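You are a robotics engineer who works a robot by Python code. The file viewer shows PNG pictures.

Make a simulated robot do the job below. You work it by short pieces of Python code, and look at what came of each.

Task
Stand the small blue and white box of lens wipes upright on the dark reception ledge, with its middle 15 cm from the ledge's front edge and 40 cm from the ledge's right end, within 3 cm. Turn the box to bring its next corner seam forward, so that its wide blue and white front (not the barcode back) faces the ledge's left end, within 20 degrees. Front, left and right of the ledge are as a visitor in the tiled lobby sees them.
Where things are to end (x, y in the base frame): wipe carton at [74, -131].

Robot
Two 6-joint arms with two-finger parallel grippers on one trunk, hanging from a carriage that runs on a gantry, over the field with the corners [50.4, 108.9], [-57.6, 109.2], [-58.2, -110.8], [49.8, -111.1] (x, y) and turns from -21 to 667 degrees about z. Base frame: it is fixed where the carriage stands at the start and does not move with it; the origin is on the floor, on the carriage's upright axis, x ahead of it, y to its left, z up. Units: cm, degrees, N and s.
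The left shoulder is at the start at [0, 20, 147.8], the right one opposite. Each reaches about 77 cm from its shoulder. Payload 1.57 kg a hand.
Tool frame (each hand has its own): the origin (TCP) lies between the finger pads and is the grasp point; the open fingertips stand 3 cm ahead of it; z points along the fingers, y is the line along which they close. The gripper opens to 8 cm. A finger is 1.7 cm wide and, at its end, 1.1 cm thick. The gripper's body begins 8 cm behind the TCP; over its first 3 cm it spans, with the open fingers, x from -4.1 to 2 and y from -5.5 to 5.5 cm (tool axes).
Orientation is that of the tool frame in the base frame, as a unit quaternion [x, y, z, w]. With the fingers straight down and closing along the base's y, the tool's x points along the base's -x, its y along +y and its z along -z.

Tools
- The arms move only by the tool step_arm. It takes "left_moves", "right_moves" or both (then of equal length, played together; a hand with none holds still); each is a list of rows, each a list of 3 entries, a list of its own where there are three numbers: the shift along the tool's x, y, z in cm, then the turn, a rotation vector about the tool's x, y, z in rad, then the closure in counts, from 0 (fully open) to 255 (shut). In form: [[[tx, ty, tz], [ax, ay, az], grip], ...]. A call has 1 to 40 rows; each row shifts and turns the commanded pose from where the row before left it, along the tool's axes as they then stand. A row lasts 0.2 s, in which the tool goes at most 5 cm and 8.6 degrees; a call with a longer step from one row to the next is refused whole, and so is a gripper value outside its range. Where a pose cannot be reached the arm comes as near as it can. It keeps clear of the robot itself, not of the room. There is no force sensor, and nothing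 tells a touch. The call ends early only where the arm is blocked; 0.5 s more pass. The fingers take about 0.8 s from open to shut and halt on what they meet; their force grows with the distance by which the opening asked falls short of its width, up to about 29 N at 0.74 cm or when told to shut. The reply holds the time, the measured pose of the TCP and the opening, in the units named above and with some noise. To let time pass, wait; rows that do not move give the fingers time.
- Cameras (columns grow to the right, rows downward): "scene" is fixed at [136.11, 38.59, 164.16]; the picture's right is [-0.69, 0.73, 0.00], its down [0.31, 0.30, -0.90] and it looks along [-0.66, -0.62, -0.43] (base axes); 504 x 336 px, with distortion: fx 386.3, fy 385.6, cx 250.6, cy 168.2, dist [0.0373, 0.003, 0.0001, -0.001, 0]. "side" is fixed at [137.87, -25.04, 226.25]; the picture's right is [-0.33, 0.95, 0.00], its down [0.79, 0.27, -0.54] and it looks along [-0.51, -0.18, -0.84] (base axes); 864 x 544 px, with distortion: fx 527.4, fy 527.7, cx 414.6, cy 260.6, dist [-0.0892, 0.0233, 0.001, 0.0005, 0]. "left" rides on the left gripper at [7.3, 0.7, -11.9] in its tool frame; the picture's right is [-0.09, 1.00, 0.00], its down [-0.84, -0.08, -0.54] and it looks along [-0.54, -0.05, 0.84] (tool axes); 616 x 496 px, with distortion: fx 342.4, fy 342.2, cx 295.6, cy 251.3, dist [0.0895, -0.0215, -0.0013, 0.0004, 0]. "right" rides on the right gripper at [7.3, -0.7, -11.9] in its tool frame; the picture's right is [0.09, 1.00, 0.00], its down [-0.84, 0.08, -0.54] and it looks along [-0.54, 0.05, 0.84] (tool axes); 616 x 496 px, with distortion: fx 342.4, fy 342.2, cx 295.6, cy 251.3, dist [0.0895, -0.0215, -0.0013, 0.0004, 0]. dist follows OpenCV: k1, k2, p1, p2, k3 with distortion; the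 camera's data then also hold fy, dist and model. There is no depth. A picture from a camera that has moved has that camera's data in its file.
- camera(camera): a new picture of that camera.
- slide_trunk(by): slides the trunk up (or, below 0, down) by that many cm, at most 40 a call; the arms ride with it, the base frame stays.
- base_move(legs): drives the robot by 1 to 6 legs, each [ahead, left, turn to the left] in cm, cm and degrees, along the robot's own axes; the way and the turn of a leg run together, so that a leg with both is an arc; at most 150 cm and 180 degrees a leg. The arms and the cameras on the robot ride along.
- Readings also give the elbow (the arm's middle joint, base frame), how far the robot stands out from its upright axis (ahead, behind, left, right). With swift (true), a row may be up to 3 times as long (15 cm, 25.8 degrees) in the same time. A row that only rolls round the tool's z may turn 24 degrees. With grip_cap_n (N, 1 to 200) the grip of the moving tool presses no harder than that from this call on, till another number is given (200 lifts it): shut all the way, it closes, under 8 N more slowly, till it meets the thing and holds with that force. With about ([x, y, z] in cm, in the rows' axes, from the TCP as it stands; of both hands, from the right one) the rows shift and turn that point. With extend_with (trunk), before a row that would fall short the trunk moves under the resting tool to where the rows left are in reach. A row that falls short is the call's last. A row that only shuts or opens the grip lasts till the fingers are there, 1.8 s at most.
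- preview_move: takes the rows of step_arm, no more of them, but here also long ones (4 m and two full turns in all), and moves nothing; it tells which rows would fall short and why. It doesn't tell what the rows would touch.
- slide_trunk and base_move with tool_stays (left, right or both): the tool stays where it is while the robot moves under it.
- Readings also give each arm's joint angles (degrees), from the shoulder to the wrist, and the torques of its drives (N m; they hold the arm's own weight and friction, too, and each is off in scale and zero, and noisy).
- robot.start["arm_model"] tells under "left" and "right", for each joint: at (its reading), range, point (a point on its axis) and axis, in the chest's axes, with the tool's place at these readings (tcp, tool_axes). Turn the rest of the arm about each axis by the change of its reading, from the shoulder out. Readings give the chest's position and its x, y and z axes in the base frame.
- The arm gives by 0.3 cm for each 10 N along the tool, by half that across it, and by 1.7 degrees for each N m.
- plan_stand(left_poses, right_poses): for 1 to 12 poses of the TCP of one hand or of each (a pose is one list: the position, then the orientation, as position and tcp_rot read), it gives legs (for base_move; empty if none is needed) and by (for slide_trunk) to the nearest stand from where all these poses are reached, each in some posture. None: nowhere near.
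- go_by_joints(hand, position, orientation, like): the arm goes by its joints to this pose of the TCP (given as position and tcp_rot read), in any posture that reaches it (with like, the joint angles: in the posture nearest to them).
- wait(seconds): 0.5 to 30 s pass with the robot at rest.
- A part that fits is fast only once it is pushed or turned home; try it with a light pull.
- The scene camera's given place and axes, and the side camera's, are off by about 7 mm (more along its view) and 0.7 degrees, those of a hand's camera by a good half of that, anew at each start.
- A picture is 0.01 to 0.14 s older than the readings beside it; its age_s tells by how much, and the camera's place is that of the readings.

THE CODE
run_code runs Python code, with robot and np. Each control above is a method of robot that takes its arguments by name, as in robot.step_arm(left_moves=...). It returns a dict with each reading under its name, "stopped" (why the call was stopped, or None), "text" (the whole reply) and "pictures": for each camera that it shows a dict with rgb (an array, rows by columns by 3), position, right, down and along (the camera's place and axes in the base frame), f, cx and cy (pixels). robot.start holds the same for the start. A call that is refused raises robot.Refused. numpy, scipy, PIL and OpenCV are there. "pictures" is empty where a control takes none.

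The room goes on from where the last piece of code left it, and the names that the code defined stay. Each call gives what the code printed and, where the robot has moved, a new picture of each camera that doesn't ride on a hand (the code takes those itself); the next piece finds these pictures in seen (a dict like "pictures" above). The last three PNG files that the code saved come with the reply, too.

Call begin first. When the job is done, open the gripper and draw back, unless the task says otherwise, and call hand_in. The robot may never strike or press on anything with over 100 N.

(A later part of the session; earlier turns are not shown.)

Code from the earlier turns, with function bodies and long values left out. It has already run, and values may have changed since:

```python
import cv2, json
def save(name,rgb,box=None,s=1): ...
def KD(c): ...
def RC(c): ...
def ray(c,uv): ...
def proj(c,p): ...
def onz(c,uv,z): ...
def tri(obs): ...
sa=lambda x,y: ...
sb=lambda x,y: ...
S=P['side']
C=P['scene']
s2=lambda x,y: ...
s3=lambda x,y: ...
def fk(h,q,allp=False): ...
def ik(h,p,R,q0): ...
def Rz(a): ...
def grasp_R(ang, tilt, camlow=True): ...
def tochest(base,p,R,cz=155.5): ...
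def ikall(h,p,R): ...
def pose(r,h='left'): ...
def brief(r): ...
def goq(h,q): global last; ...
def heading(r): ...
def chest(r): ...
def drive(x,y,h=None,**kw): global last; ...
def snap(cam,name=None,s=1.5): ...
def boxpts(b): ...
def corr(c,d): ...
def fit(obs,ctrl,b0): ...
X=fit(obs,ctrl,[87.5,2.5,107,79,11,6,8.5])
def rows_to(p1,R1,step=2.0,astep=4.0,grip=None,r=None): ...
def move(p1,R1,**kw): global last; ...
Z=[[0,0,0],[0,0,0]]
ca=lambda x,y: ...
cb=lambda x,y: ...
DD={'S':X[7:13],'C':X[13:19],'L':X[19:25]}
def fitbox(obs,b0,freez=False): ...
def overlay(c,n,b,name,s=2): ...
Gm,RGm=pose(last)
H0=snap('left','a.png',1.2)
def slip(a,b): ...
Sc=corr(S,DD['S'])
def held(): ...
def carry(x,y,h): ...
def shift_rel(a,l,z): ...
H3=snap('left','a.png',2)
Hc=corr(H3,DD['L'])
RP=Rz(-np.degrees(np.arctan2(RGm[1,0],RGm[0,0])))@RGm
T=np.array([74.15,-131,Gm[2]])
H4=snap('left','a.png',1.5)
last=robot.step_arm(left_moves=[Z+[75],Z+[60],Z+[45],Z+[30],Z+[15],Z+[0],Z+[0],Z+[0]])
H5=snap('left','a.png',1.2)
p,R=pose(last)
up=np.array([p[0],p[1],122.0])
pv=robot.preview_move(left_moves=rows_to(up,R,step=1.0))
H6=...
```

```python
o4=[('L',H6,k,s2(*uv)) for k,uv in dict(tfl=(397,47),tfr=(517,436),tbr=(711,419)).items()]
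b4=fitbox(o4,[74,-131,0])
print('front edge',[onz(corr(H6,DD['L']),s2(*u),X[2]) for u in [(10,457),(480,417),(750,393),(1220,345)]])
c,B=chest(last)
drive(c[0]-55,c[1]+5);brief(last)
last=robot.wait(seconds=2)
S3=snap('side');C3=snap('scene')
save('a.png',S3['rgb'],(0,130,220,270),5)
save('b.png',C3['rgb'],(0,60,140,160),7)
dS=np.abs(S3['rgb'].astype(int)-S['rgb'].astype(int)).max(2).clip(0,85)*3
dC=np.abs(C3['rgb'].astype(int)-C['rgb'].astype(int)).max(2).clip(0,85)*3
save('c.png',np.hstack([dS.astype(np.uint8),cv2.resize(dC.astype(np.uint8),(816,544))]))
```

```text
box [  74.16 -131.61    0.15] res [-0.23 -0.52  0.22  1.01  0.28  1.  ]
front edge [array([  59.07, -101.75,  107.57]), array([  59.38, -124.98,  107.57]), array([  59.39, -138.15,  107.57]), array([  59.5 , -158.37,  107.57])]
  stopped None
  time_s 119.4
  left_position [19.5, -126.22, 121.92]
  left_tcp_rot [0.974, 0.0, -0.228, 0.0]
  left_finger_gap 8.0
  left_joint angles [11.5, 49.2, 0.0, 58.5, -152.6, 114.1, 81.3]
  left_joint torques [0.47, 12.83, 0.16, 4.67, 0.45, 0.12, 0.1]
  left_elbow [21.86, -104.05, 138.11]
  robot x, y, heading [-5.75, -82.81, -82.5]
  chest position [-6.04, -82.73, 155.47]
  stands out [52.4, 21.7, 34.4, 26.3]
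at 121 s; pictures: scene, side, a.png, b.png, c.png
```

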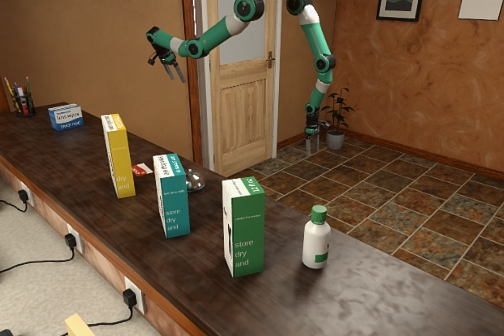

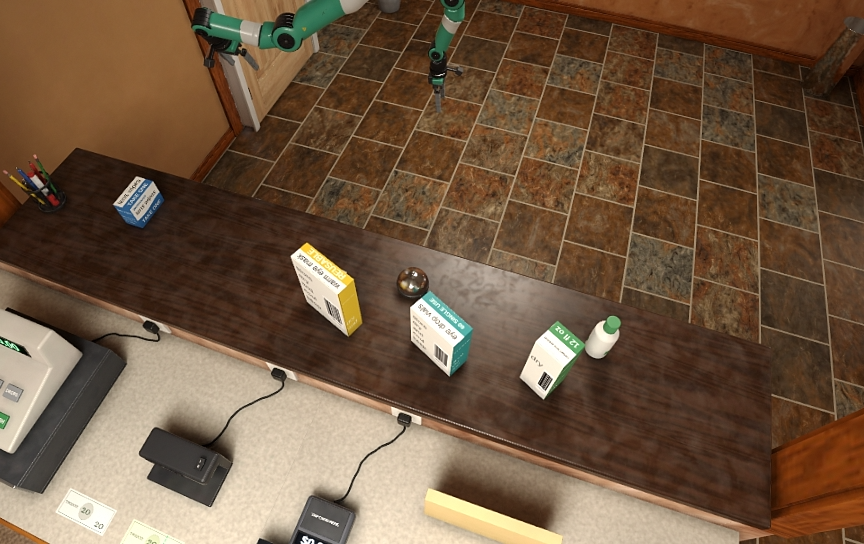

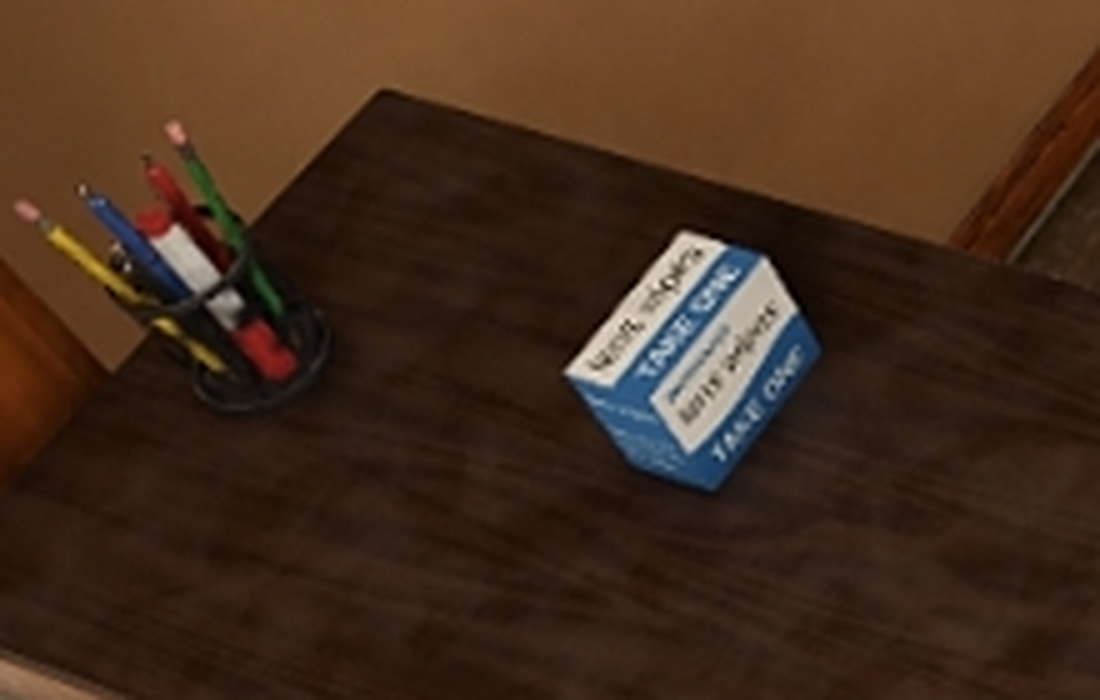

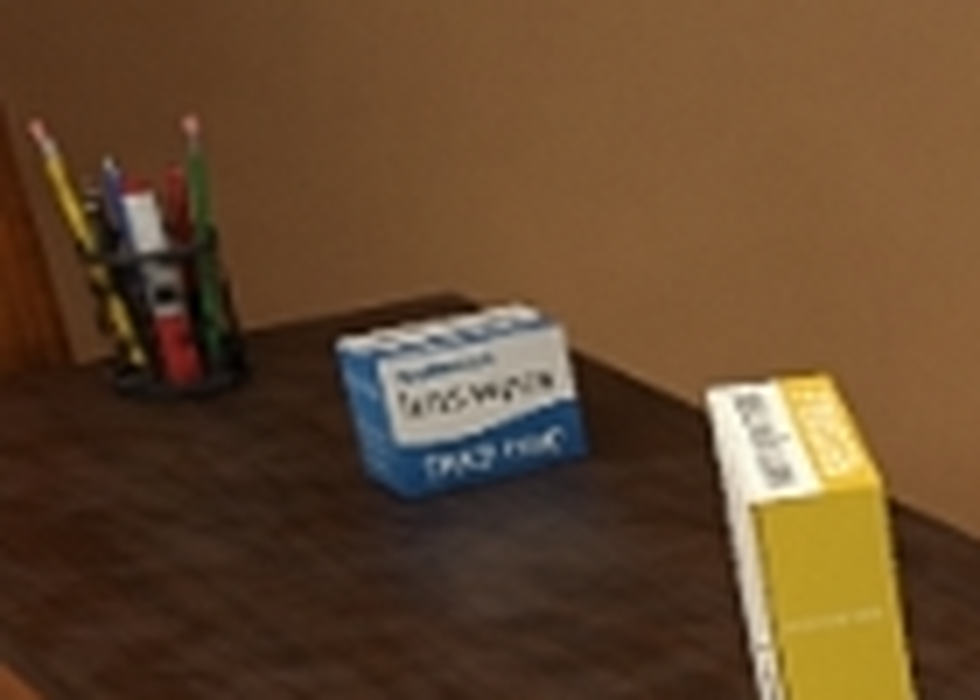

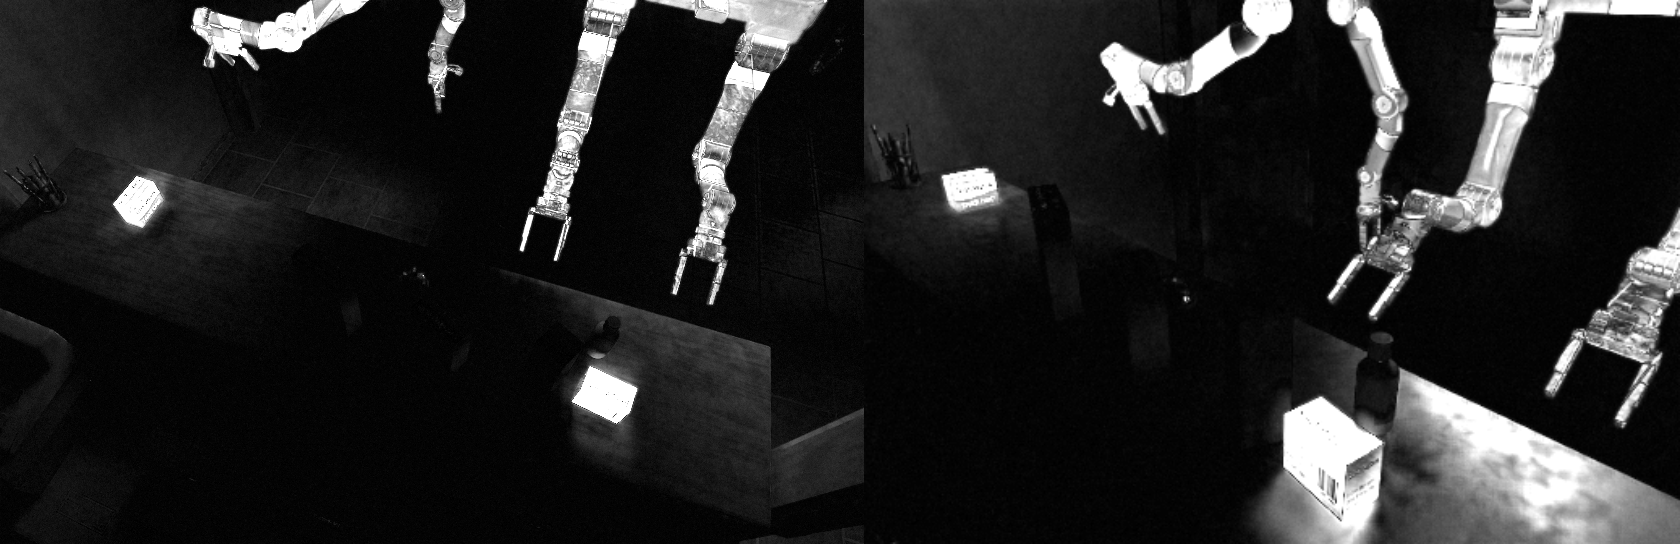

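```python
cc=lambda x,y:((x+.5)/5-.5,130+(y+.5)/5-.5)
o5=[('S',S3,k,cc(*uv)) for k,uv in dict(tbr=(684,230),tfr=(768,255),tbl=(563,372),bfl=(713,492),bfr=(822,350),bbl=(630,466)).items()]
b5=fitbox(o5,[74,-131,0])
cor=onz(Sc,cc(382,87),X[2]);fr=onz(Sc,cc(1000,260),X[2]);re=onz(Sc,cc(60,435),X[2])
dist=lambda a,b,p:abs((b-a)[0]*(p-a[:2])[1]-(b-a)[1]*(p-a[:2])[0])/np.linalg.norm((b-a)[:2])
print(cor,fr,re,'from front',dist(cor,fr,b5[:2]),'from right end',dist(cor,re,b5[:2]),'front normal off +y by',b5[2])
```

```text
box [  75.1  -131.23   -0.69] res [-0.36  0.01 -0.34  0.14 -0.1  -0.12  0.16  0.04  0.44  0.29  0.21 -0.35]
[  60.19 -170.28  107.57] [  60.   -121.9   107.57] [  90.39 -170.12  107.57] from front 15.066444610130613 from right end 38.9690465004575 front normal off +y by -0.6922866305540816
at 121 s; pictures: none, as the robot has not moved
```

Request:
hand_in()

```text
Handed in.
```

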